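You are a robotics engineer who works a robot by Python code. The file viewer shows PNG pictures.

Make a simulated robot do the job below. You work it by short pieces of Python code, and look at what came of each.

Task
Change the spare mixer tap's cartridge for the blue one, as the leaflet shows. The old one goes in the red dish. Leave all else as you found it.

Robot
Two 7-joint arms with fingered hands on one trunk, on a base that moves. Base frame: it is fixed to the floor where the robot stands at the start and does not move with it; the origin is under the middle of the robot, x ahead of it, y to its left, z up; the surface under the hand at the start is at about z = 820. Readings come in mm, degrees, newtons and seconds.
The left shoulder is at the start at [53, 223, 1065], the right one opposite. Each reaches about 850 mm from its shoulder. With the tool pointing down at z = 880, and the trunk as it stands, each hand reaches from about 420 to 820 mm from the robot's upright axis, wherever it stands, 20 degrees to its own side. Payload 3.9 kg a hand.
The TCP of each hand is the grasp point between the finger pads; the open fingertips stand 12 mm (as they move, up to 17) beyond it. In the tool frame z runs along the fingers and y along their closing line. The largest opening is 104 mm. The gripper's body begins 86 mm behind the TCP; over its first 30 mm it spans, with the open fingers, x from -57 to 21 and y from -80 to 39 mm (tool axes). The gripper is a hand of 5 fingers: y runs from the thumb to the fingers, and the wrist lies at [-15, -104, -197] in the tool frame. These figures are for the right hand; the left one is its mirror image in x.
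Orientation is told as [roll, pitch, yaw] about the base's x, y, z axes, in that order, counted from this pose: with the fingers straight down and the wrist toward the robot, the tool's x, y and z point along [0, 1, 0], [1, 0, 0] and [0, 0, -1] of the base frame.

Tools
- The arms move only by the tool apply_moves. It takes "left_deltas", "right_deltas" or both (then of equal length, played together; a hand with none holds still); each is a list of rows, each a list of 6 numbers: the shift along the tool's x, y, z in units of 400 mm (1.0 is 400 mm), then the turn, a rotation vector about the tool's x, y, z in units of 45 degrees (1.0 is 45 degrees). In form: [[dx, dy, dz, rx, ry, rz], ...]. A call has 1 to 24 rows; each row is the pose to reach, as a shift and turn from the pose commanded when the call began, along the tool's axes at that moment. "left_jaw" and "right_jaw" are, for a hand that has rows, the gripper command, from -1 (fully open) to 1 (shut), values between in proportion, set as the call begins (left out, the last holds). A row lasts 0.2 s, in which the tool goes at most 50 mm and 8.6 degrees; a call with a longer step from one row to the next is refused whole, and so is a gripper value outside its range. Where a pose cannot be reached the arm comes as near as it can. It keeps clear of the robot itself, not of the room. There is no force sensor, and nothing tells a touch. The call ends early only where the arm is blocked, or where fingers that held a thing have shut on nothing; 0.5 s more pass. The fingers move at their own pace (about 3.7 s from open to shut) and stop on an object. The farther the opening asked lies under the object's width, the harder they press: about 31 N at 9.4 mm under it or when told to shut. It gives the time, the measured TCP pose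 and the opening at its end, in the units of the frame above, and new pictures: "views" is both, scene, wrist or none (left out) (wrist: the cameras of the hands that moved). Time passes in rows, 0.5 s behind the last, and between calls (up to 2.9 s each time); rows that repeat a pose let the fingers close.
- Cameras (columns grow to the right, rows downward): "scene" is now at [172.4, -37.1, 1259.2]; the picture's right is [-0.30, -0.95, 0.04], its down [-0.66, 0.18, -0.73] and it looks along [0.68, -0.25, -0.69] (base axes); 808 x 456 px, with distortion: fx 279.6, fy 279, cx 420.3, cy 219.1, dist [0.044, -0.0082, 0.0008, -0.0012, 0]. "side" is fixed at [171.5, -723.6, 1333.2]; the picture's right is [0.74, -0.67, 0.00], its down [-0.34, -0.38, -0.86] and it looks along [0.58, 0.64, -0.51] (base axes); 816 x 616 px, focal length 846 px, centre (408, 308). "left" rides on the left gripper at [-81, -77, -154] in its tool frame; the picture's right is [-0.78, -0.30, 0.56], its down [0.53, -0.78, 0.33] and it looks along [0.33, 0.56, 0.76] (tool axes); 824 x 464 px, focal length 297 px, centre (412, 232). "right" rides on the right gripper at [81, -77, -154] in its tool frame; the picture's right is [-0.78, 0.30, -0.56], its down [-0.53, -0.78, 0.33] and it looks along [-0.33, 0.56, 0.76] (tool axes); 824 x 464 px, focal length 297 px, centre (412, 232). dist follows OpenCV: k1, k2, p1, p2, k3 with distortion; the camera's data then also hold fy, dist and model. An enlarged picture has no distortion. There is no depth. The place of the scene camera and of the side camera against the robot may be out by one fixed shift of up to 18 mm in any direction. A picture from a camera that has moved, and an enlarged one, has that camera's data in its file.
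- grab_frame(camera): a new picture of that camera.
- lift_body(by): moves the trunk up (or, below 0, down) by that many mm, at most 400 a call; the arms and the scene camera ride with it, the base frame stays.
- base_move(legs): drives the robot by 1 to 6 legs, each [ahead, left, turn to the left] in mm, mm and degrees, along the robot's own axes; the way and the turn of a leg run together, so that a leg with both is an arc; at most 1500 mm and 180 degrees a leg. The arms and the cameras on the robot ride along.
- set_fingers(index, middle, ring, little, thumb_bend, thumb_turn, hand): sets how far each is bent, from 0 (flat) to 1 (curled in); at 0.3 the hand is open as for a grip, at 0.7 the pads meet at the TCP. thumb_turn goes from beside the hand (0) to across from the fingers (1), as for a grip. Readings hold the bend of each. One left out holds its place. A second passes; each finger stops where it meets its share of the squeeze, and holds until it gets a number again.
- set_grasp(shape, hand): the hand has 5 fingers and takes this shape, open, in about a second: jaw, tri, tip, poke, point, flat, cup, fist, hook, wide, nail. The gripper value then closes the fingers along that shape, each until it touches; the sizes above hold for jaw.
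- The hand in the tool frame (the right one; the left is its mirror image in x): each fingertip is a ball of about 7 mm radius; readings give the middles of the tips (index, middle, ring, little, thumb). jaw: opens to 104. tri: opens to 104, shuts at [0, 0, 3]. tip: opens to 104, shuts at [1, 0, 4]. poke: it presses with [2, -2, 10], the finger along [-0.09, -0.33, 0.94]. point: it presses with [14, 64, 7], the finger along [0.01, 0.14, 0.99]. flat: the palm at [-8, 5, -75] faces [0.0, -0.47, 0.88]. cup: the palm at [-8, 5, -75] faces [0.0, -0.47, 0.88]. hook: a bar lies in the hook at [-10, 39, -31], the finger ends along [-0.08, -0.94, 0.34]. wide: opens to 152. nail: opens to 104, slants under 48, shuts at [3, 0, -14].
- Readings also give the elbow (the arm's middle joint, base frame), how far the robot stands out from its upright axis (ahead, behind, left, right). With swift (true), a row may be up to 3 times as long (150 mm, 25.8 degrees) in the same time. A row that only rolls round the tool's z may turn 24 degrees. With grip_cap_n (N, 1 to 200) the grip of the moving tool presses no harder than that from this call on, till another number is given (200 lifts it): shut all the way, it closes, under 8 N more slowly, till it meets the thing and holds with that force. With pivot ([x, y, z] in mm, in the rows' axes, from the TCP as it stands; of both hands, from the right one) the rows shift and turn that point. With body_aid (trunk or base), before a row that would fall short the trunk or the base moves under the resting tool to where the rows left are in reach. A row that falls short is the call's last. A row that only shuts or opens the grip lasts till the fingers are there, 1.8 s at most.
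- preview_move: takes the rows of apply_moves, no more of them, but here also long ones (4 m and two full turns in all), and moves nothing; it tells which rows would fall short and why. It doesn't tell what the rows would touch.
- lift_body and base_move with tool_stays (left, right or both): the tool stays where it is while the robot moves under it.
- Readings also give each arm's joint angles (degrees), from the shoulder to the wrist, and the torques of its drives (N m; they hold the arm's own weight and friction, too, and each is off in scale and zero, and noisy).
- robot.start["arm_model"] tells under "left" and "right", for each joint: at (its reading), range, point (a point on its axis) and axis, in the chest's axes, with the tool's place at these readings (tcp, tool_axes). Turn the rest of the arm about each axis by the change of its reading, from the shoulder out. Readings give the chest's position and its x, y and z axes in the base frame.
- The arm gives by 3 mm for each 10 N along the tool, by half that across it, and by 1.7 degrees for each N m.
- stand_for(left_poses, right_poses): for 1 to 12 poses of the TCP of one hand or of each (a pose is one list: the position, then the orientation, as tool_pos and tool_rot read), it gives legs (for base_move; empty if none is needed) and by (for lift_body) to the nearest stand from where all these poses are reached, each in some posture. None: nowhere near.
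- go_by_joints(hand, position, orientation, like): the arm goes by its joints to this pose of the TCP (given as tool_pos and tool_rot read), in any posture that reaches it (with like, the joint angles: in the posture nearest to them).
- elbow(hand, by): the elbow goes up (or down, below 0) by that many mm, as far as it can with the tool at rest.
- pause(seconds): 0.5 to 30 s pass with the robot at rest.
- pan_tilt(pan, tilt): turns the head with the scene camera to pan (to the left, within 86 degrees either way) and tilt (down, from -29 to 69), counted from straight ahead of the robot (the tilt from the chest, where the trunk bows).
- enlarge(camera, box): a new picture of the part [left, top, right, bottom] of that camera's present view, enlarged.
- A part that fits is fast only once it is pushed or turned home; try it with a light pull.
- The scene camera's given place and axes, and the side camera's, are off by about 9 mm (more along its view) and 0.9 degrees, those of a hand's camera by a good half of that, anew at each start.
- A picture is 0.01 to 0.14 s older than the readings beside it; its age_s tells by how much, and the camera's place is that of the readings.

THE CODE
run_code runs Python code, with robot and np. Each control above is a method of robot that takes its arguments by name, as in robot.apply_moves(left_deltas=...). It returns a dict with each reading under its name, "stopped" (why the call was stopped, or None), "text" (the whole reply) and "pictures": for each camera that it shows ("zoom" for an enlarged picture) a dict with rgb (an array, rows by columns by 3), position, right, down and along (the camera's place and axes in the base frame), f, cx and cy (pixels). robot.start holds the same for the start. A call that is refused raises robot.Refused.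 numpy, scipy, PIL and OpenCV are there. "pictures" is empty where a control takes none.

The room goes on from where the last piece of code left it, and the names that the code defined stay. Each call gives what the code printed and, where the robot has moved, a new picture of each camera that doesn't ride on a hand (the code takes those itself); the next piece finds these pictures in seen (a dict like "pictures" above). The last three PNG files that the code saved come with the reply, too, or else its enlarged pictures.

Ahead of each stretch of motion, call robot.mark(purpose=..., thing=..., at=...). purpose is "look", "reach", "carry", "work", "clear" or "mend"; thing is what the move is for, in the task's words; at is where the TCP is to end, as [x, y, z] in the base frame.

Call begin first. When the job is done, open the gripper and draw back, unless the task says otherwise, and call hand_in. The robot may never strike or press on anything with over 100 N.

Request:
begin()

```text
The code runs in /workdir/runs/start0.
time: 0.0
left_tool_pos: [558.0, 47.4, 1024.5]
left_tool_rot: [0.1, 0.0, 0.0]
left_gripper_width: 103.7
left_shape: jaw
left_bend: [0.3, 0.3, 0.3, 0.3, 0.3, 0.97]
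left_fingertips: [[-5.6, 57.7, 3.0], [10.8, 59.3, 4.4], [28.2, 60.1, -0.3], [42.7, 56.9, -18.8], [0.9, -58.7, 2.0]]
left_joint angles: [87.9, 11.6, -44.9, 94.4, 40.0, -115.2, 51.2]
left_joint torques: [15.99, 0.19, 5.37, 2.12, -0.44, 0.53, -0.13]
left_elbow: [375.2, 272.3, 1019.8]
right_tool_pos: [436.7, -425.0, 1071.1]
right_tool_rot: [0.0, 0.1, 0.0]
right_gripper_width: 103.6
right_shape: jaw
right_bend: [0.3, 0.3, 0.3, 0.3, 0.3, 0.97]
right_fingertips: [[5.9, 58.2, 2.8], [-11.2, 59.2, 3.6], [-28.5, 58.7, 0.4], [-42.8, 57.8, -19.3], [0.0, -59.6, 1.7]]
right_joint angles: [16.3, 109.4, 15.6, 107.3, 102.4, -71.1, 22.7]
right_joint torques: [6.41, 11.34, 8.46, -3.15, -0.29, 0.61, 0.09]
right_elbow: [58.5, -529.4, 1179.6]
trunk travel left (down, up): [-187.0, 204.0]
robot x, y, heading: [-0.4, 0.4, 0.1]
stands out: [634.0, 419.0, 345.0, 606.0]
chest position: [15.2, -2.6, 1069.8]
chest axes: [[0.9887, 0.0003, -0.1499], [0.0, 1.0, 0.0018], [0.1499, -0.0018, 0.9887]]
head pan, tilt: [-17.9, 35.2]
at 0 s; pictures: scene, side
```

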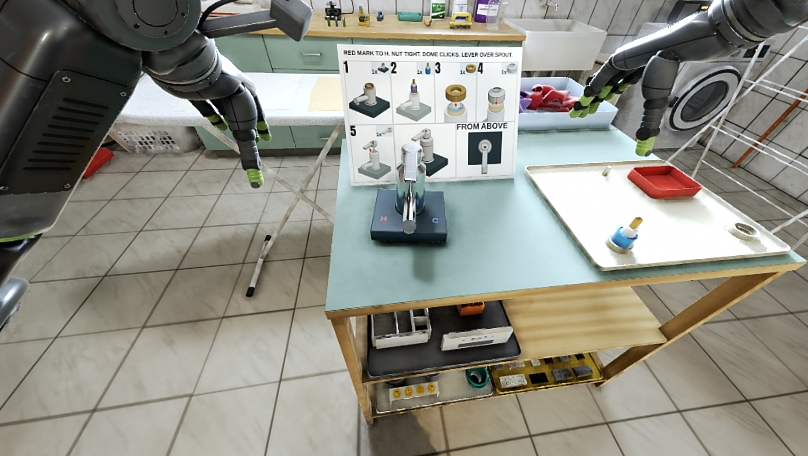

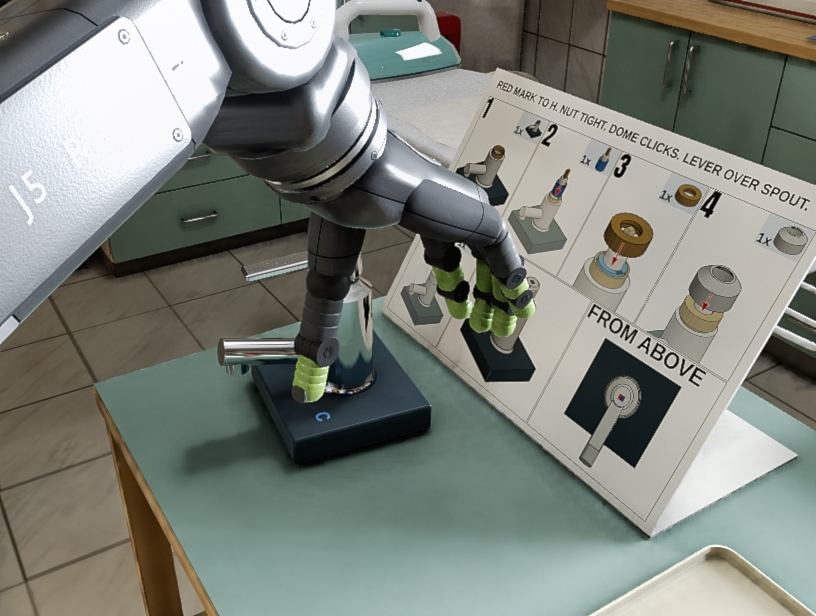

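```python
from PIL import Image
import json
def save(p,name):
    Image.fromarray(np.asarray(p['rgb']).astype(np.uint8)).save(name)
r=robot.enlarge(camera='scene',box=[330,35,530,190]); save(r['pictures']['zoom'],'a.png')
print({k:v for k,v in r['pictures']['zoom'].items() if k!='rgb'}, r['pictures']['zoom']['rgb'].shape)
r=robot.enlarge(camera='scene',box=[350,130,470,250]); save(r['pictures']['zoom'],'b.png')
r=robot.enlarge(camera='scene',box=[520,140,800,290]); save(r['pictures']['zoom'],'c.png')
print(robot.start.keys())
print(robot.start['arm_model'])
```

```text
{'position': array([ 172.4,  -37.1, 1259.2]), 'right': array([-0.3043, -0.9515,  0.0444]), 'down': array([-0.6646,  0.1787, -0.7255]), 'along': array([ 0.6824, -0.2503, -0.6868]), 'f': 833.9, 'cx': 375.0, 'cy': 541.7, 'age_s': 0.029} (455, 808, 3)
dict_keys(['stopped', 'text', 'time', 'left_tool_pos', 'left_tool_rot', 'left_gripper_width', 'left_shape', 'left_bend', 'left_fingertips', 'left_joint angles', 'left_joint torques', 'left_elbow', 'right_tool_pos', 'right_tool_rot', 'right_gripper_width', 'right_shape', 'right_bend', 'right_fingertips', 'right_joint angles', 'right_joint torques', 'right_elbow', 'trunk travel left (down, up)', 'robot x, y, heading', 'stands out', 'chest position', 'chest axes', 'head pan, tilt', 'pictures', 'arm_model'])
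{'left': {'at': [87.93, 11.62, -44.91, 94.37, 40.0, -115.2, 51.24], 'range': [[-66.0, 170.0], [-23.0, 147.0], [-147.0, 147.0], [2.0, 144.0], [-164.0, 164.0], [-115.0, 115.0], [-172.0, 172.0]], 'point': [[38.4, 155.5, 0.2], [38.4, 225.0, 0.1], [134.7, 244.7, -3.3], [362.5, 277.0, 2.9], [391.1, 211.9, 71.5], [409.9, 67.2, 216.4], [449.2, 67.1, 177.9]], 'axis': [[-0.0003, -1.0, 0.0018], [0.0347, 0.0018, 0.9994], [-0.979, -0.2011, 0.0343], [0.1179, -0.6949, -0.7093], [-0.0915, 0.7037, -0.7046], [-0.5453, -0.6275, -0.5558], [-0.7149, 0.002, 0.6992]], 'slides': [False, False, False, False, False, False, False], 'tcp': [542.8, 51.7, 37.1], 'tool_axes': [[0.0002, 1.0, -0.0026], [0.9887, 0.0002, 0.1502], [0.1502, -0.0026, -0.9887]]}, 'right': {'at': [16.26, 109.44, 15.59, 107.26, 102.36, -71.08, 22.69], 'range': [[-66.0, 170.0], [-23.0, 147.0], [-147.0, 147.0], [2.0, 144.0], [-164.0, 164.0], [-115.0, 115.0], [-172.0, 172.0]], 'point': [[38.3, -151.6, 0.7], [38.3, -221.1, 0.8], [29.1, -313.8, 32.4], [24.6, -528.1, 116.3], [109.4, -510.1, 163.8], [282.6, -434.9, 245.2], [321.9, -435.1, 206.7]], 'axis': [[-0.0003, -1.0, 0.0018], [-0.9596, -0.0002, -0.2814], [-0.0939, -0.9424, 0.321], [-0.5135, 0.3221, 0.7954], [0.8424, 0.3657, 0.3957], [0.2695, -0.9219, 0.2782], [0.7146, -0.0022, -0.6995]], 'slides': [False, False, False, False, False, False, False], 'tcp': [415.4, -420.5, 65.7], 'tool_axes': [[0.0004, 1.0, -0.0028], [0.9887, 0.0, 0.1497], [0.1497, -0.0028, -0.9887]]}}
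at 0 s; pictures: a.png, b.png, c.png
```

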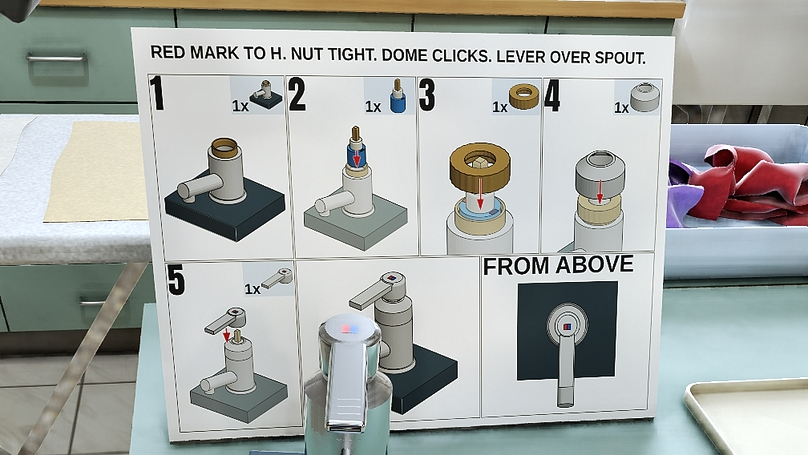

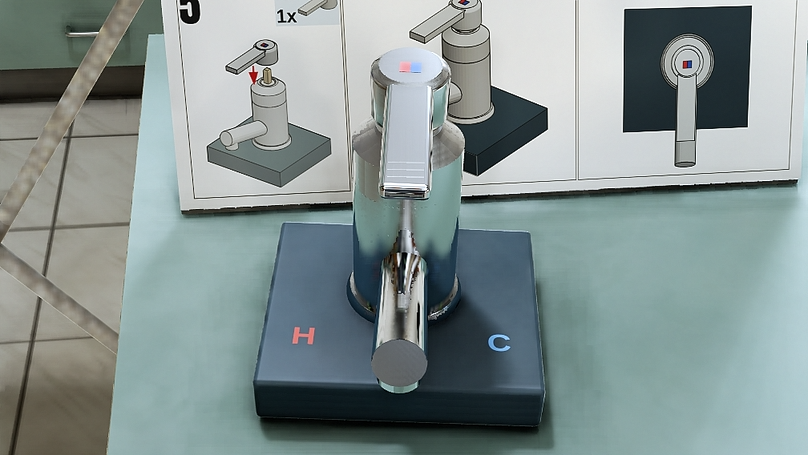

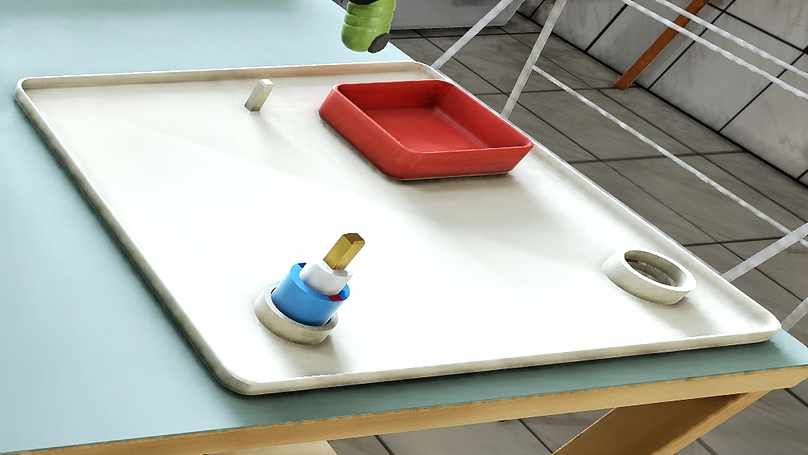

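```python
def zoom(cam,box,name):
    r=robot.enlarge(camera=cam,box=box); p=r['pictures']['zoom']; save(p,name); return p
z1=zoom('side',[450,90,650,270],'a.png')
z2=zoom('side',[560,160,816,370],'b.png')
z3=zoom('side',[200,230,460,480],'c.png')
```

```text
at 0 s; pictures: a.png, b.png, c.png
```

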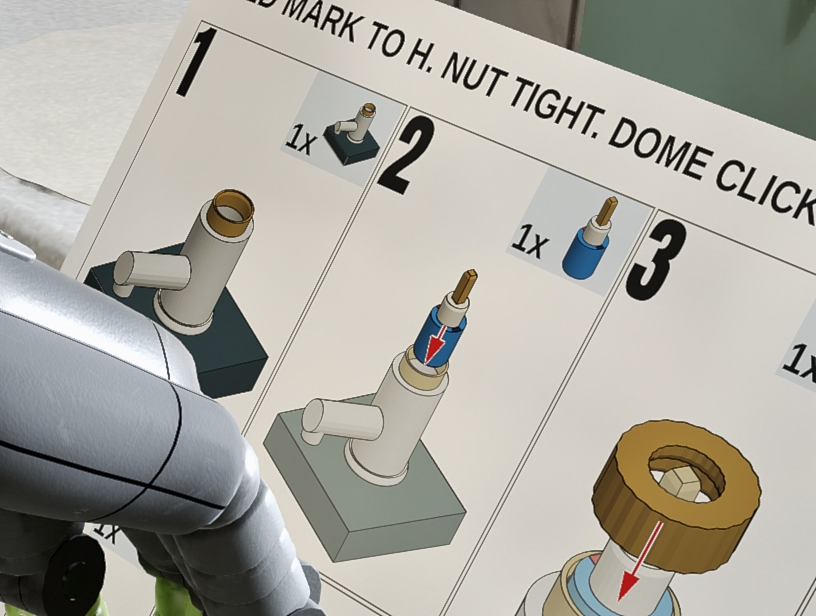

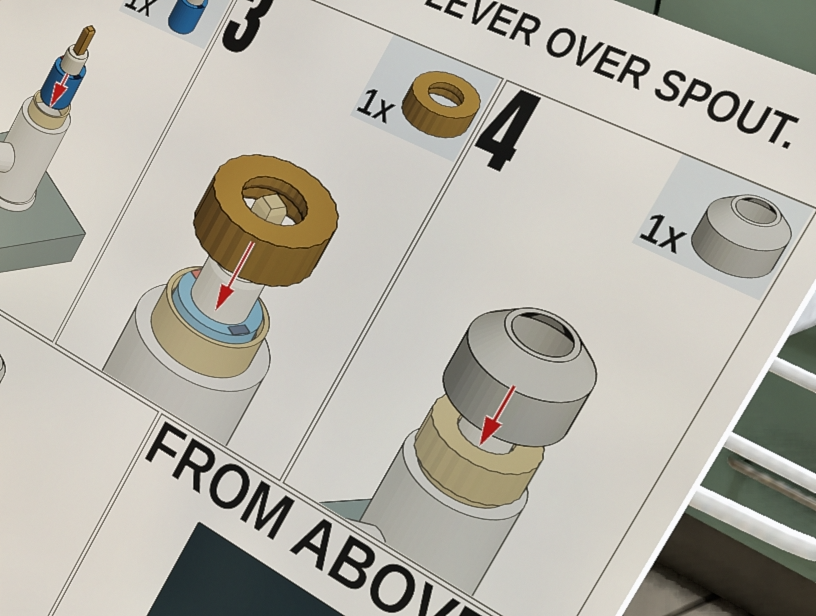

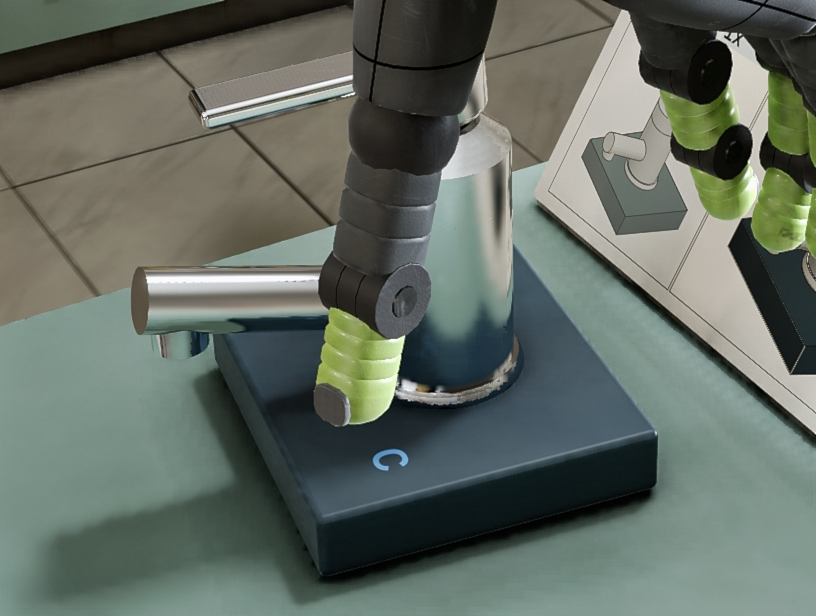

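```python
L0=robot.grab_frame(camera='left')['pictures']['left']; save(L0,'a.png')
R0=robot.grab_frame(camera='right')['pictures']['right']; save(R0,'b.png')
for p in (L0,R0): print({k:v for k,v in p.items() if k!='rgb'})
z=zoom('scene',[595,205,665,260],'c.png')
```

```text
{'position': array([ 480.5,  -32.4, 1176.5]), 'right': array([-0.2965, -0.7766, -0.5559]), 'down': array([-0.7773,  0.5344, -0.3319]), 'along': array([ 0.5548,  0.3337, -0.7622]), 'f': 297.1, 'cx': 412.0, 'cy': 232.0, 'age_s': 0.023}
{'position': array([ 360.4, -343. , 1224.2]), 'right': array([ 0.2959, -0.7757,  0.5574]), 'down': array([-0.7766, -0.5351, -0.3325]), 'along': array([ 0.5561, -0.3345, -0.7608]), 'f': 297.1, 'cx': 412.0, 'cy': 232.0, 'age_s': 0.042}
at 0 s; pictures: a.png, b.png, c.png
```

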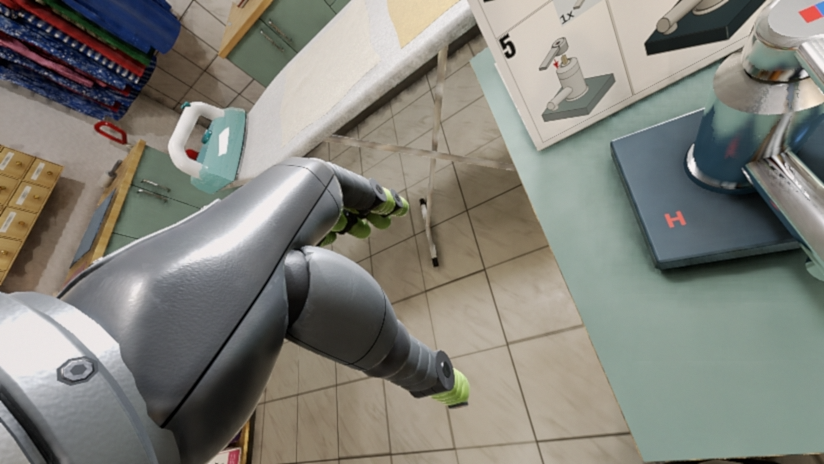

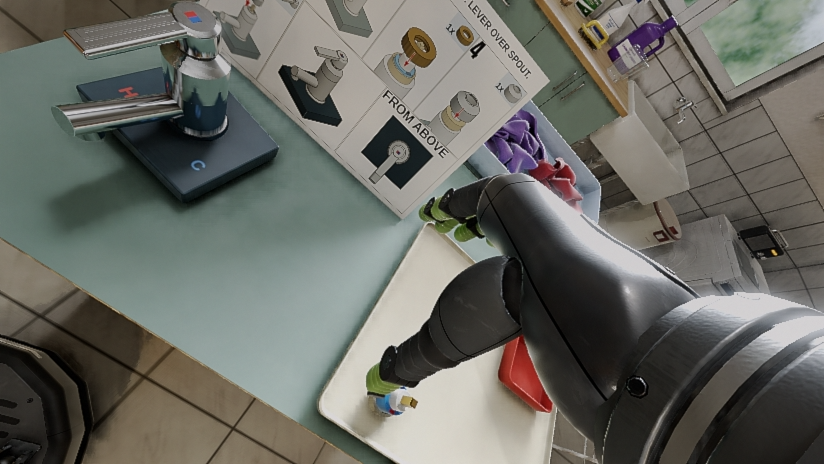

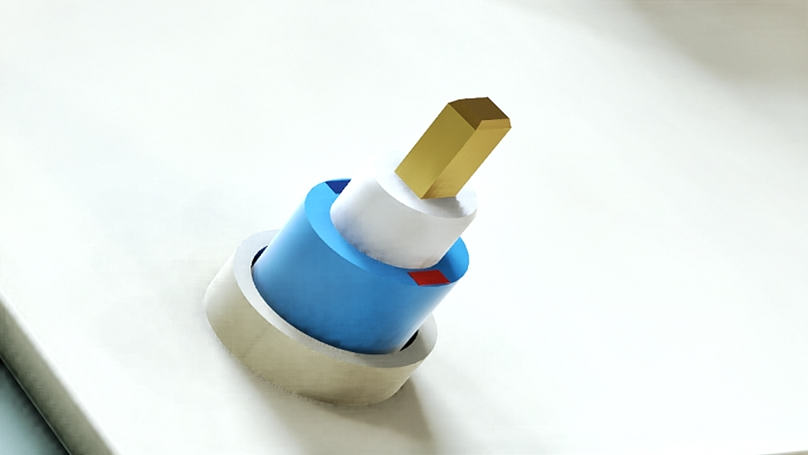

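```python
zc=z
zp=zoom('scene',[580,150,640,190],'a.png')
zr=zoom('scene',[710,210,780,255],'b.png')
zt=zoom('right',[40,0,300,210],'c.png')
for p in (zc,zp,zr,zt): print({k:v for k,v in p.items() if k!='rgb'},p['rgb'].shape)
print({k:v for k,v in robot.start['pictures']['scene'].items() if k!='rgb'})
print({k:v for k,v in robot.start['pictures']['side'].items() if k!='rgb'})
```

```text
{'position': array([ 172.4,  -37.1, 1259.2]), 'right': array([-0.3043, -0.9515,  0.0444]), 'down': array([-0.6646,  0.1787, -0.7255]), 'along': array([ 0.6824, -0.2503, -0.6868]), 'f': 2344.5, 'cx': -1319.4, 'cy': 117.3, 'age_s': 0.029} (455, 808, 3)
{'position': array([ 172.4,  -37.1, 1259.2]), 'right': array([-0.3043, -0.9515,  0.0444]), 'down': array([-0.6646,  0.1787, -0.7255]), 'along': array([ 0.6824, -0.2503, -0.6868]), 'f': 3204.9, 'cx': -1733.2, 'cy': 783.8, 'age_s': 0.029} (455, 808, 3)
{'position': array([ 172.4,  -37.1, 1259.2]), 'right': array([-0.3043, -0.9515,  0.0444]), 'down': array([-0.6646,  0.1787, -0.7255]), 'along': array([ 0.6824, -0.2503, -0.6868]), 'f': 2916.3, 'cx': -2856.2, 'cy': 94.7, 'age_s': 0.029} (455, 808, 3)
{'position': array([ 360.4, -343. , 1224.2]), 'right': array([ 0.2959, -0.7757,  0.5574]), 'down': array([-0.7766, -0.5351, -0.3325]), 'along': array([ 0.5561, -0.3345, -0.7608]), 'f': 656.4, 'cx': 910.3, 'cy': 512.6, 'age_s': 0.042} (464, 824, 3)
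{'position': array([ 172.4,  -37.1, 1259.2]), 'right': array([-0.3043, -0.9515,  0.0444]), 'down': array([-0.6646,  0.1787, -0.7255]), 'along': array([ 0.6824, -0.2503, -0.6868]), 'f': 279.6, 'cx': 420.3, 'cy': 219.1, 'fy': 279.0, 'dist': array([ 0.044 , -0.0082,  0.0008, -0.0012,  0.    ]), 'model': 'radial', 'age_s': 0.029}
{'position': array([ 171.5, -723.6, 1333.2]), 'right': array([ 0.742 , -0.6704,  0.    ]), 'down': array([-0.3389, -0.3751, -0.8628]), 'along': array([ 0.5784,  0.6402, -0.5055]), 'f': 846.2, 'cx': 408.0, 'cy': 308.0, 'age_s': 0.095}
at 0 s; pictures: a.png, b.png, c.png
```

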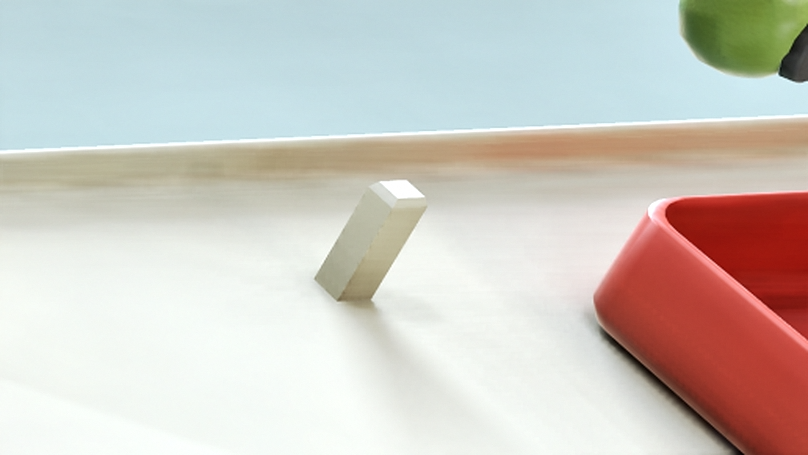

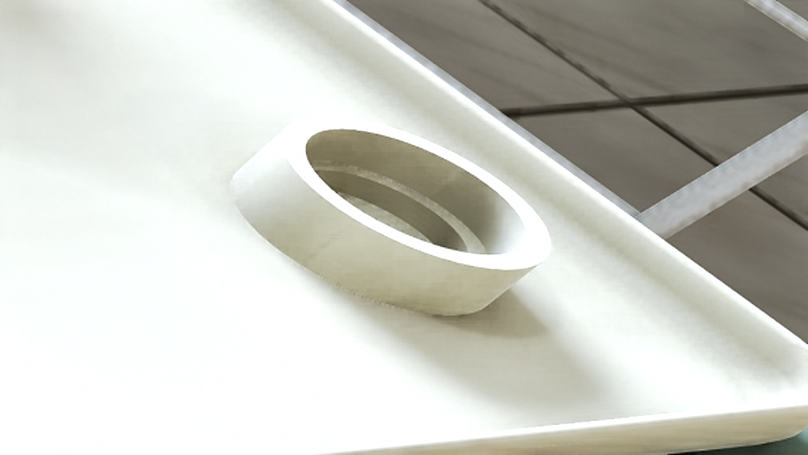

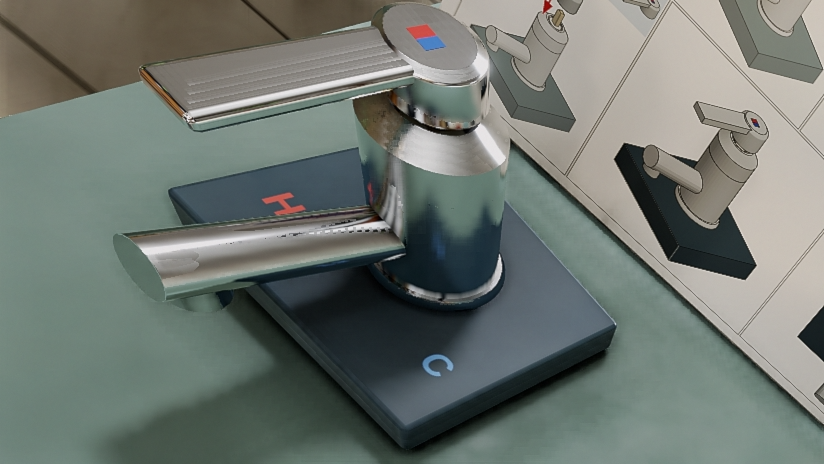

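```python
import cv2
from scipy.spatial.transform import Rotation as Rot
from scipy.optimize import least_squares
np.set_printoptions(precision=1,suppress=True,linewidth=150)
def axes(p):
    A=np.array([p['right'],p['down'],p['along']],float)
    u,s,vt=np.linalg.svd(A); return u@vt
def ray(p,u,v):
    x=(u-p['cx'])/p['f']; y=(v-p['cy'])/p.get('fy',p['f'])
    if 'dist' in p and p['dist'] is not None:
        K=np.array([[p['f'],0,p['cx']],[0,p.get('fy',p['f']),p['cy']],[0,0,1.]])
        x,y=cv2.undistortPoints(np.array([[[u,v]]],float),K,np.array(p['dist'],float))[0,0]
    d=axes(p).T@np.array([x,y,1.]); return np.array(p['position'],float),d/np.linalg.norm(d)
def onz(p,u,v,z):
    o,d=ray(p,u,v); return o+d*(z-o[2])/d[2]
def proj(p,X):
    X=np.atleast_2d(np.array(X,float)); c=(X-p['position'])@axes(p).T
    x=c[:,0]/c[:,2]; y=c[:,1]/c[:,2]
    if 'dist' in p and p['dist'] is not None:
        k1,k2,p1,p2,k3=p['dist']; r2=x*x+y*y; k=1+k1*r2+k2*r2*r2+k3*r2**3
        x,y=x*k+2*p1*x*y+p2*(r2+2*x*x), y*k+p1*(r2+2*y*y)+2*p2*x*y
    return np.stack([x*p['f']+p['cx'],y*p.get('fy',p['f'])+p['cy']],1)
def tri(obs):
    A=np.zeros((3,3));b=np.zeros(3);R=[]
    for p,u,v in obs:
        o,d=ray(p,u,v); M=np.eye(3)-np.outer(d,d); A+=M;b+=M@o;R.append((o,M))
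    X=np.linalg.solve(A,b); return X,[round(float(np.linalg.norm(M@(X-o))),1) for o,M in R]
S0=robot.start['pictures']['scene']; D0=robot.start['pictures']['side']
zs=zoom('scene',[350,130,470,250],'a.png')
zl=zoom('left',[590,0,824,290],'b.png')
zd=z3
print('mark',tri([(zs,410,67),(zt,426,37),(L0,816,11)]))
print('C',tri([(zs,499,343),(zt,437,365),(zd,390,460)]))
print('H',tri([(zs,303,335),(zt,284,206),(L0,675,219)]))
print('backright',tri([(zs,530,233),(zt,616,323),(zd,657,431)]))
print('frontright',tri([(zs,544,390),(zt,405,430),(zd,320,520)]))
print('frontleft',tri([(zs,254,382),(zt,168,190),(L0,659,265)]))
zrc=zoom('right',[340,350,480,440],'c.png')
```

```text
mark (array([ 585.3, -180.4, 1003.9]), [17.8, 12.8, 7.0])
C (array([ 538.1, -215.3,  859.1]), [16.1, 11.6, 11.0])
H (array([ 568.9, -122.1,  864.5]), [18.9, 12.3, 8.2])
backright (array([ 624.7, -265.9,  858.3]), [15.7, 10.3, 10.2])
frontright (array([ 499.3, -226.3,  858.8]), [16.3, 11.4, 11.7])
frontleft (array([543.5, -90.9, 862.3]), [18.7, 12.3, 8.9])
at 0 s; pictures: a.png, b.png, c.png
```

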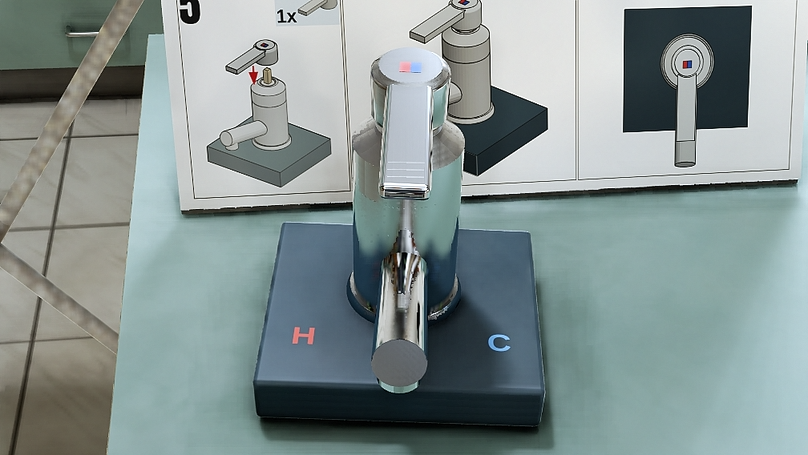

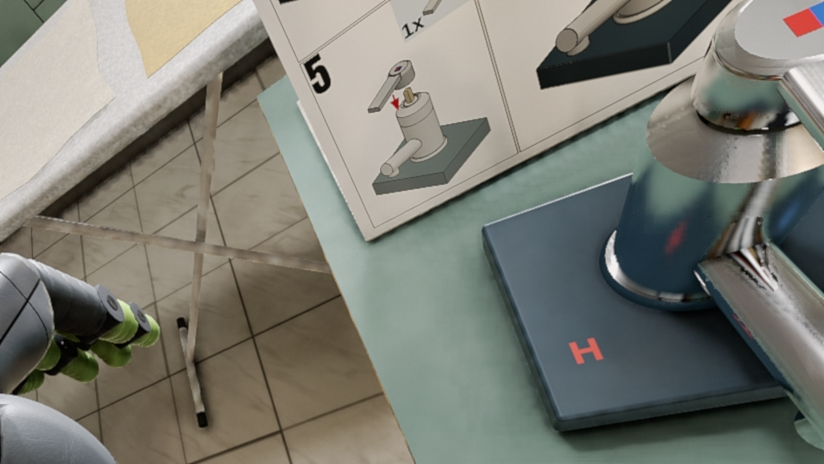

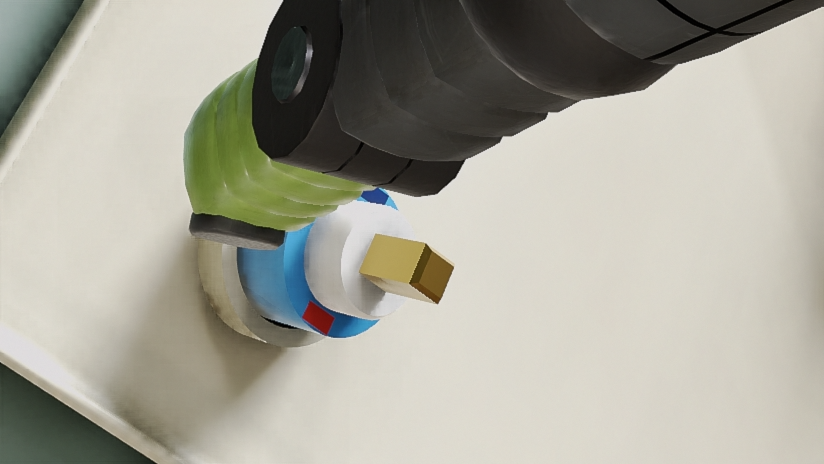

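```python
zlf=zoom('scene',[330,35,530,190],'a.png')
def nrm(p,u,v):
    o,d=ray(p,u,v); c=axes(p)@d; return c[:2]/c[2]
# observation: (view id, cam name, nominal pos, nominal axes, feature, xy normalised, sigma)
OBS=[]
VIEWS={}
def addview(vid,cam,p): VIEWS[vid]=(cam,np.array(p['position'],float),axes(p))
addview('S0','scene',S0);addview('D0','side',D0);addview('L0','left',L0);addview('R0','right',R0)
def ob(vid,p,name,u,v,s=1.5): OBS.append((vid,name,nrm(p,u,v),s/p['f']))
for n,u,v in [('mark',410,67),('C',499,343),('H',303,335),('br',530,233),('fr',544,390),('fl',254,382),('bl',283,224)]: ob('S0',zs,n,u,v,2)
for n,u,v in [('mark',426,37),('C',437,365),('H',284,206),('br',616,323),('fr',405,430),('fl',168,190)]: ob('R0',zt,n,u,v)
for n,u,v in [('C',390,460),('br',657,431),('fr',320,520),('Lbl',535,200)]: ob('D0',zd,n,u,v,3)
for n,u,v in [('mark',816,17),('H',586,351),('fl',559,421),('bl',483,226),('Lbl',367,240)]: ob('L0',zl,n,u,v)
for n,u,v in [('Ltl',131,27),('Ltr',675,35),('Lbr',655,416),('Lbl',169,441)]: ob('S0',zlf,n,u,v)
for n,u,v in [('Ltl',497,68),('Lbr',648,535)]: ob('D0',D0,n,u,v)
for n,u,v in [('Lbr',402,218),('Ltr',550,81)]: ob('R0',R0,n,u,v,1)
ob('S0',zc,'red',429,277,2); ob('R0',zrc,'red',318,318,2)
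ob('S0',zc,'stemtop',479,111,2); ob('R0',zrc,'stemtop',436,273,2)
CAMS=['scene','side','left','right']
CORR={c:np.zeros(6) for c in CAMS}   # shift in camera axes, rotvec (deg) in camera axes
def campose(cam,pos,A,c=None):
    c=CORR[cam] if c is None else c
    return pos+A.T@c[:3], Rot.from_rotvec(np.radians(c[3:])).as_matrix().T@A
def fix(p,cam):
    q=dict(p); o,A=campose(cam,np.array(p['position'],float),axes(p))
    q['position']=o;q['right'],q['down'],q['along']=A; return q
PTS={}
def BA(extra=None,verbose=True,viewsig=(0.3,0.05)):
    names=sorted({o[1] for o in OBS if sum(1 for q in OBS if q[1]==o[1])>1})
    for n in names:
        if n not in PTS:
            A=np.zeros((3,3));b=np.zeros(3)
            for vid,nn,xy,s in OBS:
                if nn==n:
                    o,Ax=campose(*VIEWS[vid]); d=Ax.T@np.r_[xy,1]; d/=np.linalg.norm(d); M=np.eye(3)-np.outer(d,d);A+=M;b+=M@o
            PTS[n]=np.linalg.solve(A,b)
    vids=list(VIEWS); ni={n:i for i,n in enumerate(names)}; vi={v:i for i,v in enumerate(vids)}
    O=[o for o in OBS if o[1] in ni]
    iv=np.array([vi[o[0]] for o in O]); ip=np.array([ni[o[1]] for o in O]); XY=np.array([o[2] for o in O]); SG=np.array([o[3] for o in O])
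    x0=np.r_[np.concatenate([CORR[c] for c in CAMS]),np.zeros(6*len(vids)),np.concatenate([PTS[n] for n in names])]
    def unpack(x):
        C={c:x[6*i:6*i+6] for i,c in enumerate(CAMS)}; V=x[24:24+6*len(vids)].reshape(-1,6); P=x[24+6*len(vids):].reshape(-1,3); return C,V,P
    def f(x):
        C,V,P=unpack(x); os_=[];As=[]
        for k,v in enumerate(vids):
            cam,pos,A=VIEWS[v]; o,Ax=campose(cam,pos,A,C[cam]+V[k]); os_.append(o);As.append(Ax)
        os_=np.array(os_);As=np.array(As)
        c=np.einsum('nij,nj->ni',As[iv],P[ip]-os_[iv]); r=((c[:,:2]/c[:,2:]-XY)/SG[:,None]).ravel()
        r=np.sign(r)*np.sqrt(2*4*(np.sqrt(1+r*r/4)-1))
        pr=[C[c]/np.array([12,12,12,.7,.7,.7] if c in('scene','side') else [3,3,4,.35,.35,.35]) for c in CAMS]
        out=[r]+pr+[(V/np.array([viewsig[0]]*3+[viewsig[1]]*3)).ravel()]
        if extra: out.append(np.array(extra({n:P[i] for n,i in ni.items()},C,{v:(os_[k],As[k]) for k,v in enumerate(vids)})))
        return np.concatenate(out)
    s=least_squares(f,x0,x_scale='jac'); C,V,P=unpack(s.x)
    global VCORR,RES,COVC
    for c in CAMS: CORR[c]=C[c].copy()
    VCORR={v:V[k].copy() for k,v in enumerate(vids)}
    for n,i in ni.items(): PTS[n]=P[i].copy()
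    RES=[(o[0],o[1],s.fun[2*i:2*i+2]) for i,o in enumerate(O)]
    COVC=np.sqrt(np.diag(np.linalg.pinv(s.jac.T@s.jac)))[:24].reshape(4,6)
    if verbose:
        print('cost',s.cost,'n',len(O))
        for i,c in enumerate(CAMS): print(c,np.round(CORR[c],2).tolist(),'+-',np.round(COVC[i],2).tolist())
        print('outliers',[(v,n,np.round(r,1).tolist()) for v,n,r in RES if np.abs(r).max()>2.5])
def ex0(P,C,V): return [(P['H'][2]-P['C'][2])/.3,(P['fl'][2]-P['fr'][2])/.5,(P['br'][2]-P['fr'][2])/.5,(P['bl'][2]-P['fl'][2])/.5,(P['Lbl'][2]-P['Lbr'][2])/.3,(P['Ltl'][2]-P['Ltr'][2])/.3]
BA(ex0)
for n in PTS: print(n,PTS[n])
```

```text
cost 11.785376780130251 n 34
scene [14.18, 13.87, 11.04, -0.06, 0.48, 0.23] +- [3.76, 4.02, 3.96, 0.32, 0.29, 0.26]
side [4.87, 1.75, 11.01, 0.14, 0.22, -0.64] +- [6.56, 6.4, 7.5, 0.39, 0.45, 0.37]
left [0.72, 0.26, 4.61, -0.14, -0.24, -0.12] +- [2.66, 2.42, 3.27, 0.29, 0.32, 0.31]
right [1.67, -0.47, -6.72, -0.14, -0.34, 0.31] +- [2.53, 2.51, 2.95, 0.29, 0.25, 0.24]
outliers []
C [ 533.4 -222.   859.1]
H [ 565.5 -125.3  859.1]
Lbl [722.3 -82.2 835.3]
Lbr [ 654.3 -487.5  835.3]
Ltl [ 865.4 -106.2 1092.2]
Ltr [ 799.7 -514.7 1092.2]
bl [ 664.  -135.7  857.8]
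br [ 619.3 -272.4  858.1]
fl [540.7 -94.3 857.8]
fr [ 495.3 -232.4  858. ]
mark [ 582.8 -184.4  997.8]
red [ 379.2 -556.9  869.8]
stemtop [ 393.8 -559.8  907.4]
at 0 s; pictures: a.png
```

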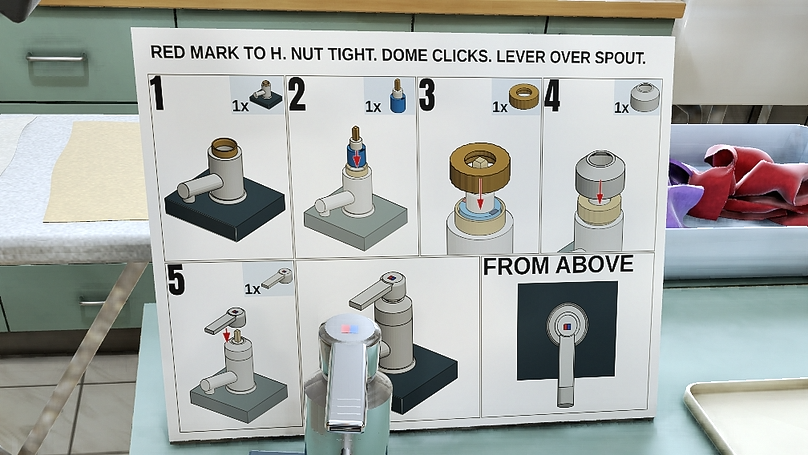

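```python
from PIL import ImageDraw
SIZE={'scene':(808,456),'side':(816,616),'left':(824,464),'right':(824,464)}
def grab(cam): return robot.grab_frame(camera=cam)['pictures'][cam]
def zoom3(cam,X,rad,full=None,name=None):
    """enlarged, corrected picture round the 3D point X"""
    full=full or grab(cam); q=fix(full,cam); X=np.array(X,float)
    if ((X-q['position'])@q['along'])<20: return None
    pts=proj(q,[X+rad*np.array(d) for d in [(1,0,0),(-1,0,0),(0,1,0),(0,-1,0),(0,0,1),(0,0,-1)]])
    W,H=SIZE[cam]; lo=np.floor(pts.min(0)); hi=np.ceil(pts.max(0))
    box=[int(max(0,lo[0])),int(max(0,lo[1])),int(min(W,hi[0])),int(min(H,hi[1]))]
    if box[2]-box[0]<8 or box[3]-box[1]<8: return None
    try: p=robot.enlarge(camera=cam,box=box)['pictures']['zoom']
    except robot.Refused as e:
        print('refused',e); return None
    if name: save(p,name)
    return fix(p,cam)
def rect(q,X,e1,e2,half,n):
    g=(np.arange(n)+.5-n/2)*2*half/n; U,V=np.meshgrid(g,g)
    P=np.array(X,float)+U.reshape(-1,1)*e1+V.reshape(-1,1)*e2
    uv=(proj(q,P)-.5).astype(np.float32)
    return cv2.remap(np.asarray(q['rgb']).astype(np.uint8),uv[:,0].reshape(n,n),uv[:,1].reshape(n,n),cv2.INTER_LINEAR)
FEAT={}
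def feat_img(im):
    g=cv2.GaussianBlur(im.astype(np.float32),(0,0),1.2); return g-cv2.GaussianBlur(g,(0,0),12)
def newfeat(name,vid,cam,full,X,e1,e2,half):
    q=zoom3(cam,X,half*1.6,full)
    if q is None: return
    FEAT[name]=(np.array(X,float),e1,e2,half,feat_img(rect(q,X,e1,e2,half,160)))
    uv=proj(q,X)[0]; OBS.append((vid,name,nrm(q,*uv),0.12/full['f'] if cam!='side' else 0.3/full['f']))
def match(name,vid,cam,full,thr=0.7):
    X0,e1,e2,half,T=FEAT[name]; X=PTS.get(name,X0)
    q=zoom3(cam,X,half*2.2,full)
    if q is None: return None
    I=feat_img(rect(q,X,e1,e2,half*1.5,240)); m=cv2.matchTemplate(I,T,cv2.TM_CCOEFF_NORMED)
    _,mx,_,(i,j)=cv2.minMaxLoc(m)
    if mx<thr or i in(0,80) or j in (0,80): return None
    di=.5*(m[j,i-1]-m[j,i+1])/(m[j,i-1]-2*m[j,i]+m[j,i+1]); dj=.5*(m[j-1,i]-m[j+1,i])/(m[j-1,i]-2*m[j,i]+m[j+1,i])
    d=np.array([i+di-40,j+dj-40])*2*half/160
    uv=proj(q,X+d[0]*e1+d[1]*e2)[0]
    OBS.append((vid,name,nrm(q,*uv),0.12/full['f'] if cam!='side' else 0.3/full['f'])); return round(mx,2),np.round(d,1).tolist()
e1=PTS['Lbr']-PTS['Lbl']; Wd=np.linalg.norm(e1); e1=e1/Wd
e2=(PTS['Lbl']+PTS['Lbr']-PTS['Ltl']-PTS['Ltr'])/2; e2-=e1*(e2@e1); Hd=np.linalg.norm(e2); e2/=Hd
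nL=np.cross(e1,e2); q=fix(zlf,'scene')
for k,(u,v) in enumerate([(175,62),(300,55),(420,55),(520,56),(625,60),(255,98),(385,98),(510,98),(632,98),(222,170),(356,150),(480,170),(600,170),(200,200),(480,215),(600,215),(182,280),(268,283),(230,330),(510,268),(605,268),(567,325),(567,390),(225,385),(340,205)]):
    o,d=ray(q,u,v); X=o+d*((PTS['Lbl']-o)@nL)/(d@nL)
    newfeat('f%d'%k,'S0','scene',S0,X,e1,e2,16)
EX,EY,EZ=np.eye(3)
newfeat('Hm','S0','scene',S0,PTS['H'],-EY,-EX,11); newfeat('Cm','S0','scene',S0,PTS['C'],-EY,-EX,11)
newfeat('markm','S0','scene',S0,PTS['mark'],-EY,-EX,8)
for vid,cam,full in [('D0','side',D0),('L0','left',L0),('R0','right',R0)]:
    print(vid,{n:r for n in FEAT if (r:=match(n,vid,cam,full))})
BA(ex0)
for n in ['C','H','mark','Lbl','red','stemtop']: print(n,PTS[n])
R00=np.array([[0,1,0],[1,0,0],[0,0,-1.]]).T
def Rof(rpy): return Rot.from_euler('xyz',rpy,degrees=True).as_matrix()@R00
def tips(st,h): return np.array(st[h+'_tool_pos'])+np.array(st[h+'_fingertips'])@Rof(st[h+'_tool_rot']).T
def draw(q,name=None,balls=(),circles=(),pts=(),lines=(),col=(255,0,0)):
    im=Image.fromarray(np.asarray(q['rgb']).astype(np.uint8)); d=ImageDraw.Draw(im); t=np.linspace(0,2*np.pi,73)[:,None]
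    for X in balls:
        w=X-q['position']; w/=np.linalg.norm(w); a=np.cross(w,[.1,.2,1]);a/=np.linalg.norm(a);b=np.cross(w,a)
        d.line([tuple(x) for x in proj(q,X+7*(np.cos(t)*a+np.sin(t)*b))],fill=col)
    for X,r in circles:
        for x in proj(q,np.array(X)+r*(np.cos(t)*EX+np.sin(t)*EY)): d.rectangle([x[0]-1,x[1]-1,x[0],x[1]],fill=col)
    for X in pts:
        u,v=proj(q,X)[0]; d.line([u-5,v,u+5,v],fill=col); d.line([u,v-5,u,v+5],fill=col)
    for L in lines: d.line([tuple(x) for x in proj(q,L)],fill=col)
    if name: im.save(name)
    return im
def mont(ims,name,cols=2):
    w=max(i.width for i in ims);h=max(i.height for i in ims); rows=-(-len(ims)//cols)
    M=Image.new('RGB',(w*cols,h*rows))
    for k,i in enumerate(ims): M.paste(i,(w*(k%cols),h*(k//cols)))
    M.save(name)
st=robot.start
T=tips(st,'right'); TL=tips(st,'left')
draw(zoom3('side',st['right_tool_pos'],85),'a.png',balls=T)
draw(zoom3('right',st['right_tool_pos'],85),'b.png',balls=T)
draw(zoom3('left',st['left_tool_pos'],85),'c.png',balls=TL)
```

```text
D0 {'f0': (0.98, [-0.800000011920929, -0.699999988079071]), 'f1': (0.96, [-0.20000000298023224, -0.5]), 'f2': (0.97, [0.0, -0.4000000059604645]), 'f3': (0.98, [0.20000000298023224, -0.20000000298023224]), 'f4': (0.96, [0.20000000298023224, -0.0]), 'f5': (0.98, [-0.6000000238418579, -0.6000000238418579]), 'f6': (0.97, [-0.10000000149011612, -0.5]), 'f7': (0.99, [0.10000000149011612, -0.30000001192092896]), 'f8': (0.99, [0.0, -0.10000000149011612]), 'f9': (0.96, [-1.0, -0.6000000238418579]), 'f10': (0.98, [-0.30000001192092896, -0.5]), 'f11': (0.94, [-0.10000000149011612, -0.4000000059604645]), 'f12': (0.99, [-0.0, -0.20000000298023224]), 'f13': (0.74, [-1.2999999523162842, -0.6000000238418579]), 'f14': (0.95, [-0.20000000298023224, -0.4000000059604645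]), 'f15': (0.98, [-0.10000000149011612, -0.30000001192092896]), 'f19': (0.99, [-0.30000001192092896, -0.30000001192092896]), 'f20': (0.99, [-0.20000000298023224, -0.30000001192092896]), 'f21': (0.94, [-0.4000000059604645, -0.30000001192092896]), 'f22': (0.99, [-0.5, -0.20000000298023224]), 'f23': (0.97, [-1.899999976158142, -0.10000000149011612]), 'f24': (0.99, [-0.6000000238418579, -0.4000000059604645]), 'Cm': (0.99, [-0.5, -0.6000000238418579])}
L0 {'f16': (0.99, [0.20000000298023224, 0.5]), 'f18': (0.98, [0.30000001192092896, 0.4000000059604645]), 'f23': (0.98, [0.4000000059604645, 0.4000000059604645]), 'Hm': (0.99, [0.10000000149011612, 0.20000000298023224])}
R0 {'f3': (0.89, [-0.5, -1.100000023841858]), 'f4': (0.98, [-0.10000000149011612, -1.0]), 'f7': (0.99, [-0.5, -1.0]), 'f8': (0.97, [-0.20000000298023224, -0.8999999761581421]), 'f11': (0.95, [-0.6000000238418579, -0.800000011920929]), 'f12': (0.94, [-0.30000001192092896, -0.699999988079071]), 'f14': (0.93, [-0.6000000238418579, -0.699999988079071]), 'f15': (0.96, [-0.30000001192092896, -0.6000000238418579]), 'f19': (0.99, [-0.5, -0.6000000238418579]), 'f20': (0.99, [-0.4000000059604645, -0.4000000059604645]), 'f21': (0.95, [-0.5, -0.4000000059604645]), 'f22': (0.98, [-0.5, -0.4000000059604645]), 'f23': (0.95, [-0.5, -1.0]), 'Hm': (0.93, [-0.30000001192092896, -0.5]), 'Cm': (0.99, [-0.0, -0.4000000059604645])}
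cost 14.002557295293494 n 102
scene [14.72, 14.93, 10.39, -0.03, 0.39, 0.29] +- [2.92, 3.24, 3.55, 0.24, 0.2, 0.19]
side [-1.61, 4.19, 12.12, 0.22, 0.67, -0.81] +- [3.93, 3.58, 6.21, 0.19, 0.24, 0.23]
left [0.56, 0.73, 4.32, -0.11, -0.37, -0.12] +- [2.62, 2.31, 3.16, 0.24, 0.27, 0.23]
right [2.43, -0.84, -5.76, -0.26, -0.51, 0.25] +- [2.44, 2.41, 2.66, 0.22, 0.2, 0.19]
outliers []
C [ 533.5 -221.9  857.6]
H [ 565.9 -124.8  857.6]
mark [ 583.2 -184.6  996.9]
Lbl [723.9 -81.7 833.7]
red [ 379.2 -558.1  867.7]
stemtop [ 394.  -561.3  905.2]
at 0 s; pictures: a.png, b.png, c.png
```

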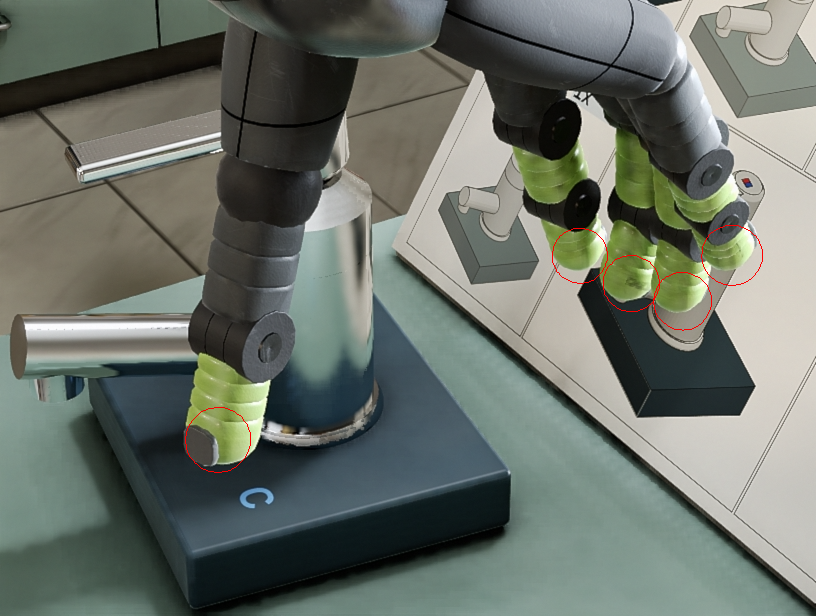

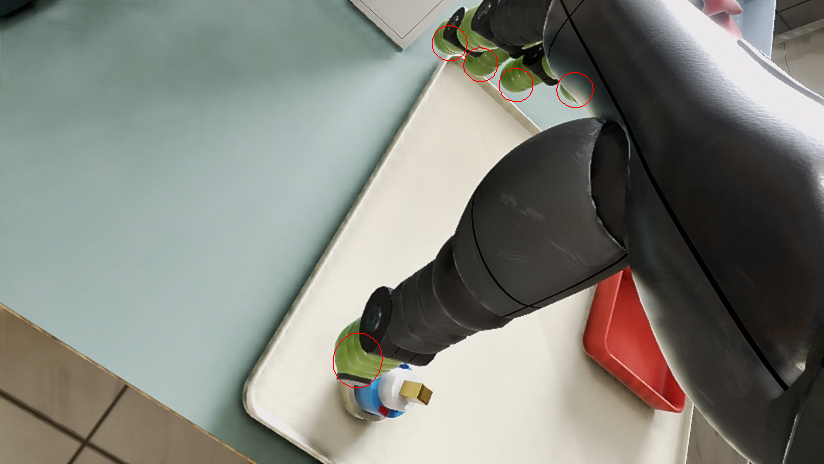

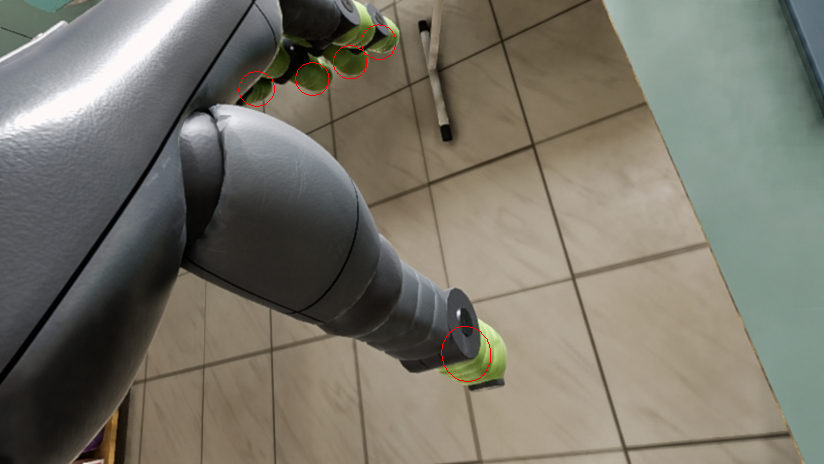

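```python
qs,qt,qd,ql=fix(zs,'scene'),fix(zt,'right'),fix(zd,'side'),fix(zl,'left')
print('base bottom fr',tri([(qs,540,427),(qt,408,449),(qd,323,575)]))
print('lever tip right top',tri([(qs,430,190),(qt,190,122),(qd,205,114)]))
print('lever tip left top',tri([(qs,381,188),(qt,140,68),(qd,192,92)]))
print('lever tip right bot',tri([(qs,429,199),(qt,195,131),(qd,207,127)]))
print('lever root right top',tri([(qs,431,87),(qt,412,67)]))
print('lever root left top',tri([(qs,388,85),(qt,375,28),(ql,785,72)]))
print('spout end',tri([(qs,399,363),(qt,138,268),(qd,140,300)]))
AX=PTS['markm'].copy(); print(AX)
def prof(q,u,v,ax):
    o,d=ray(q,u,v); t=((ax[:2]-o[:2])@d[:2])/(d[:2]@d[:2]); X=o+t*d; w=X[:2]-ax[:2]
    return round(float(d[0]*w[1]-d[1]*w[0])/np.linalg.norm(d[:2]),1), round(float(X[2]),1)
for u,v in [(371,68),(450,68),(373,110),(447,110),(353,143),(464,145),(354,285),(456,285),(347,292),(461,292)]: print((u,v),prof(qs,u,v,AX))
cs=[(np.r_[AX[:2],z],r) for z,r in [(996.5,17.5),(975,17.5),(958,26),(858,30)]]
draw(zoom3('right',np.r_[AX[:2],960],55),'a.png',circles=cs)
draw(zoom3('left',np.r_[AX[:2],960],55),'b.png',circles=cs)
qp,qr,qc,qrc=fix(zp,'scene'),fix(zr,'scene'),fix(zc,'scene'),fix(zrc,'right')
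print('tray corner', tri([(fix(S0,'scene'),527,166),(fix(R0,'right'),426,222),(fix(D0,'side'),716,546)]))
print('blue',tri([(qc,338,185),(qrc,374,195)]))
for z in (831,834):
    print(z,'peg',[onz(qp,u,v,z) for u,v in [(314,279),(338,301),(371,299)]])
print('peg top',[onz(qp,400,189,z) for z in (850,855,860)])
print('ring',[onz(qr,415,191,z) for z in (842,846,850)])
q=zoom3('scene',[480,-660,835],260)
Image.fromarray(rect(q,[480,-680,833],-EY,-EX,280,1120)).save('c.png')
```

```text
base bottom fr (array([ 495.1, -232.3,  831.2]), [1.0, 0.9, 0.4])
lever tip right top (array([ 500.9, -168.3,  988.5]), [0.4, 0.5, 0.8])
lever tip left top (array([ 507.8, -149.5,  987.8]), [0.1, 0.2, 0.3])
lever tip right bot (array([ 501.5, -168.1,  983.6]), [0.4, 0.0, 0.4])
lever root right top (array([ 568. , -189.8,  994.6]), [0.3, 0.3])
lever root left top (array([ 575. , -171.8,  993.5]), [0.4, 0.6, 0.3])
spout end (array([ 479. , -150. ,  914.4]), [0.1, 0.2, 0.2])
Traceback (most recent call last):
  File "code8", line 10, in <module>
    AX=PTS['markm'].copy(); print(AX)
       ~~~^^^^^^^^^
KeyError: 'markm'
at 0 s; pictures: none, as the robot has not moved
```

```python
AX=PTS['mark'].copy(); print(AX)
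def prof(q,u,v,ax):
    o,d=ray(q,u,v); t=((ax[:2]-o[:2])@d[:2])/(d[:2]@d[:2]); X=o+t*d; w=X[:2]-ax[:2]
    return round(float((d[0]*w[1]-d[1]*w[0])/np.linalg.norm(d[:2])),1), round(float(X[2]),1)
for u,v in [(371,68),(450,68),(373,110),(447,110),(353,143),(464,145),(354,285),(456,285),(347,292),(461,292)]: print((u,v),prof(qs,u,v,AX))
cs=[(np.r_[AX[:2],z],r) for z,r in [(996.5,17.5),(975,19),(958,27),(858,33)]]
qa=zoom3('right',np.r_[AX[:2],960],55);draw(qa,'a.png',circles=cs)
qb=zoom3('left',np.r_[AX[:2],960],55);draw(qb,'b.png',circles=cs)
qp,qr,qc,qrc=fix(zp,'scene'),fix(zr,'scene'),fix(zc,'scene'),fix(zrc,'right')
print('tray corner', tri([(fix(S0,'scene'),527,166),(fix(R0,'right'),426,222),(fix(D0,'side'),716,546)]))
print('blue',tri([(qc,338,185),(qrc,374,195)]))
for z in (831,834):
    print(z,'peg',[onz(qp,u,v,z) for u,v in [(314,279),(338,301),(371,299)]])
print('peg top',[onz(qp,400,189,z) for z in (850,855,860)])
print('ring',[onz(qr,415,191,z) for z in (842,846,850)])
q=zoom3('scene',[480,-660,835],260)
Image.fromarray(rect(q,[480,-680,833],-EY,-EX,280,1120)).save('c.png')
```

```text
[ 583.2 -184.6  996.9]
(371, 68) (17.9, 995.9)
(450, 68) (-18.3, 997.4)
(373, 110) (16.9, 973.9)
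(447, 110) (-18.0, 975.3)
(353, 143) (26.6, 955.8)
(464, 145) (-27.2, 956.8)
(354, 285) (27.2, 865.5)
(456, 285) (-28.1, 867.7)
(347, 292) (31.0, 860.8)
(461, 292) (-31.1, 863.1)
tray corner (array([ 673.1, -531.6,  844.6]), [3.6, 4.5, 2.0])
blue (array([ 408.8, -563.2,  867. ]), [0.6, 0.6])
831 peg [array([ 607.3, -725. ,  831. ]), array([ 598.4, -723.7,  831. ]), array([ 597. , -732.3,  831. ])]
834 peg [array([ 604. , -720.1,  834. ]), array([ 595.2, -718.8,  834. ]), array([ 593.8, -727.3,  834. ])]
peg top [array([ 612. , -743.4,  850. ]), array([ 606.3, -734.6,  855. ]), array([ 600.6, -725.8,  860. ])]
ring [array([ 351.6, -847.9,  842. ]), array([ 349.8, -839.9,  846. ]), array([ 347.9, -832. ,  850. ])]
at 0 s; pictures: a.png, b.png, c.png
```

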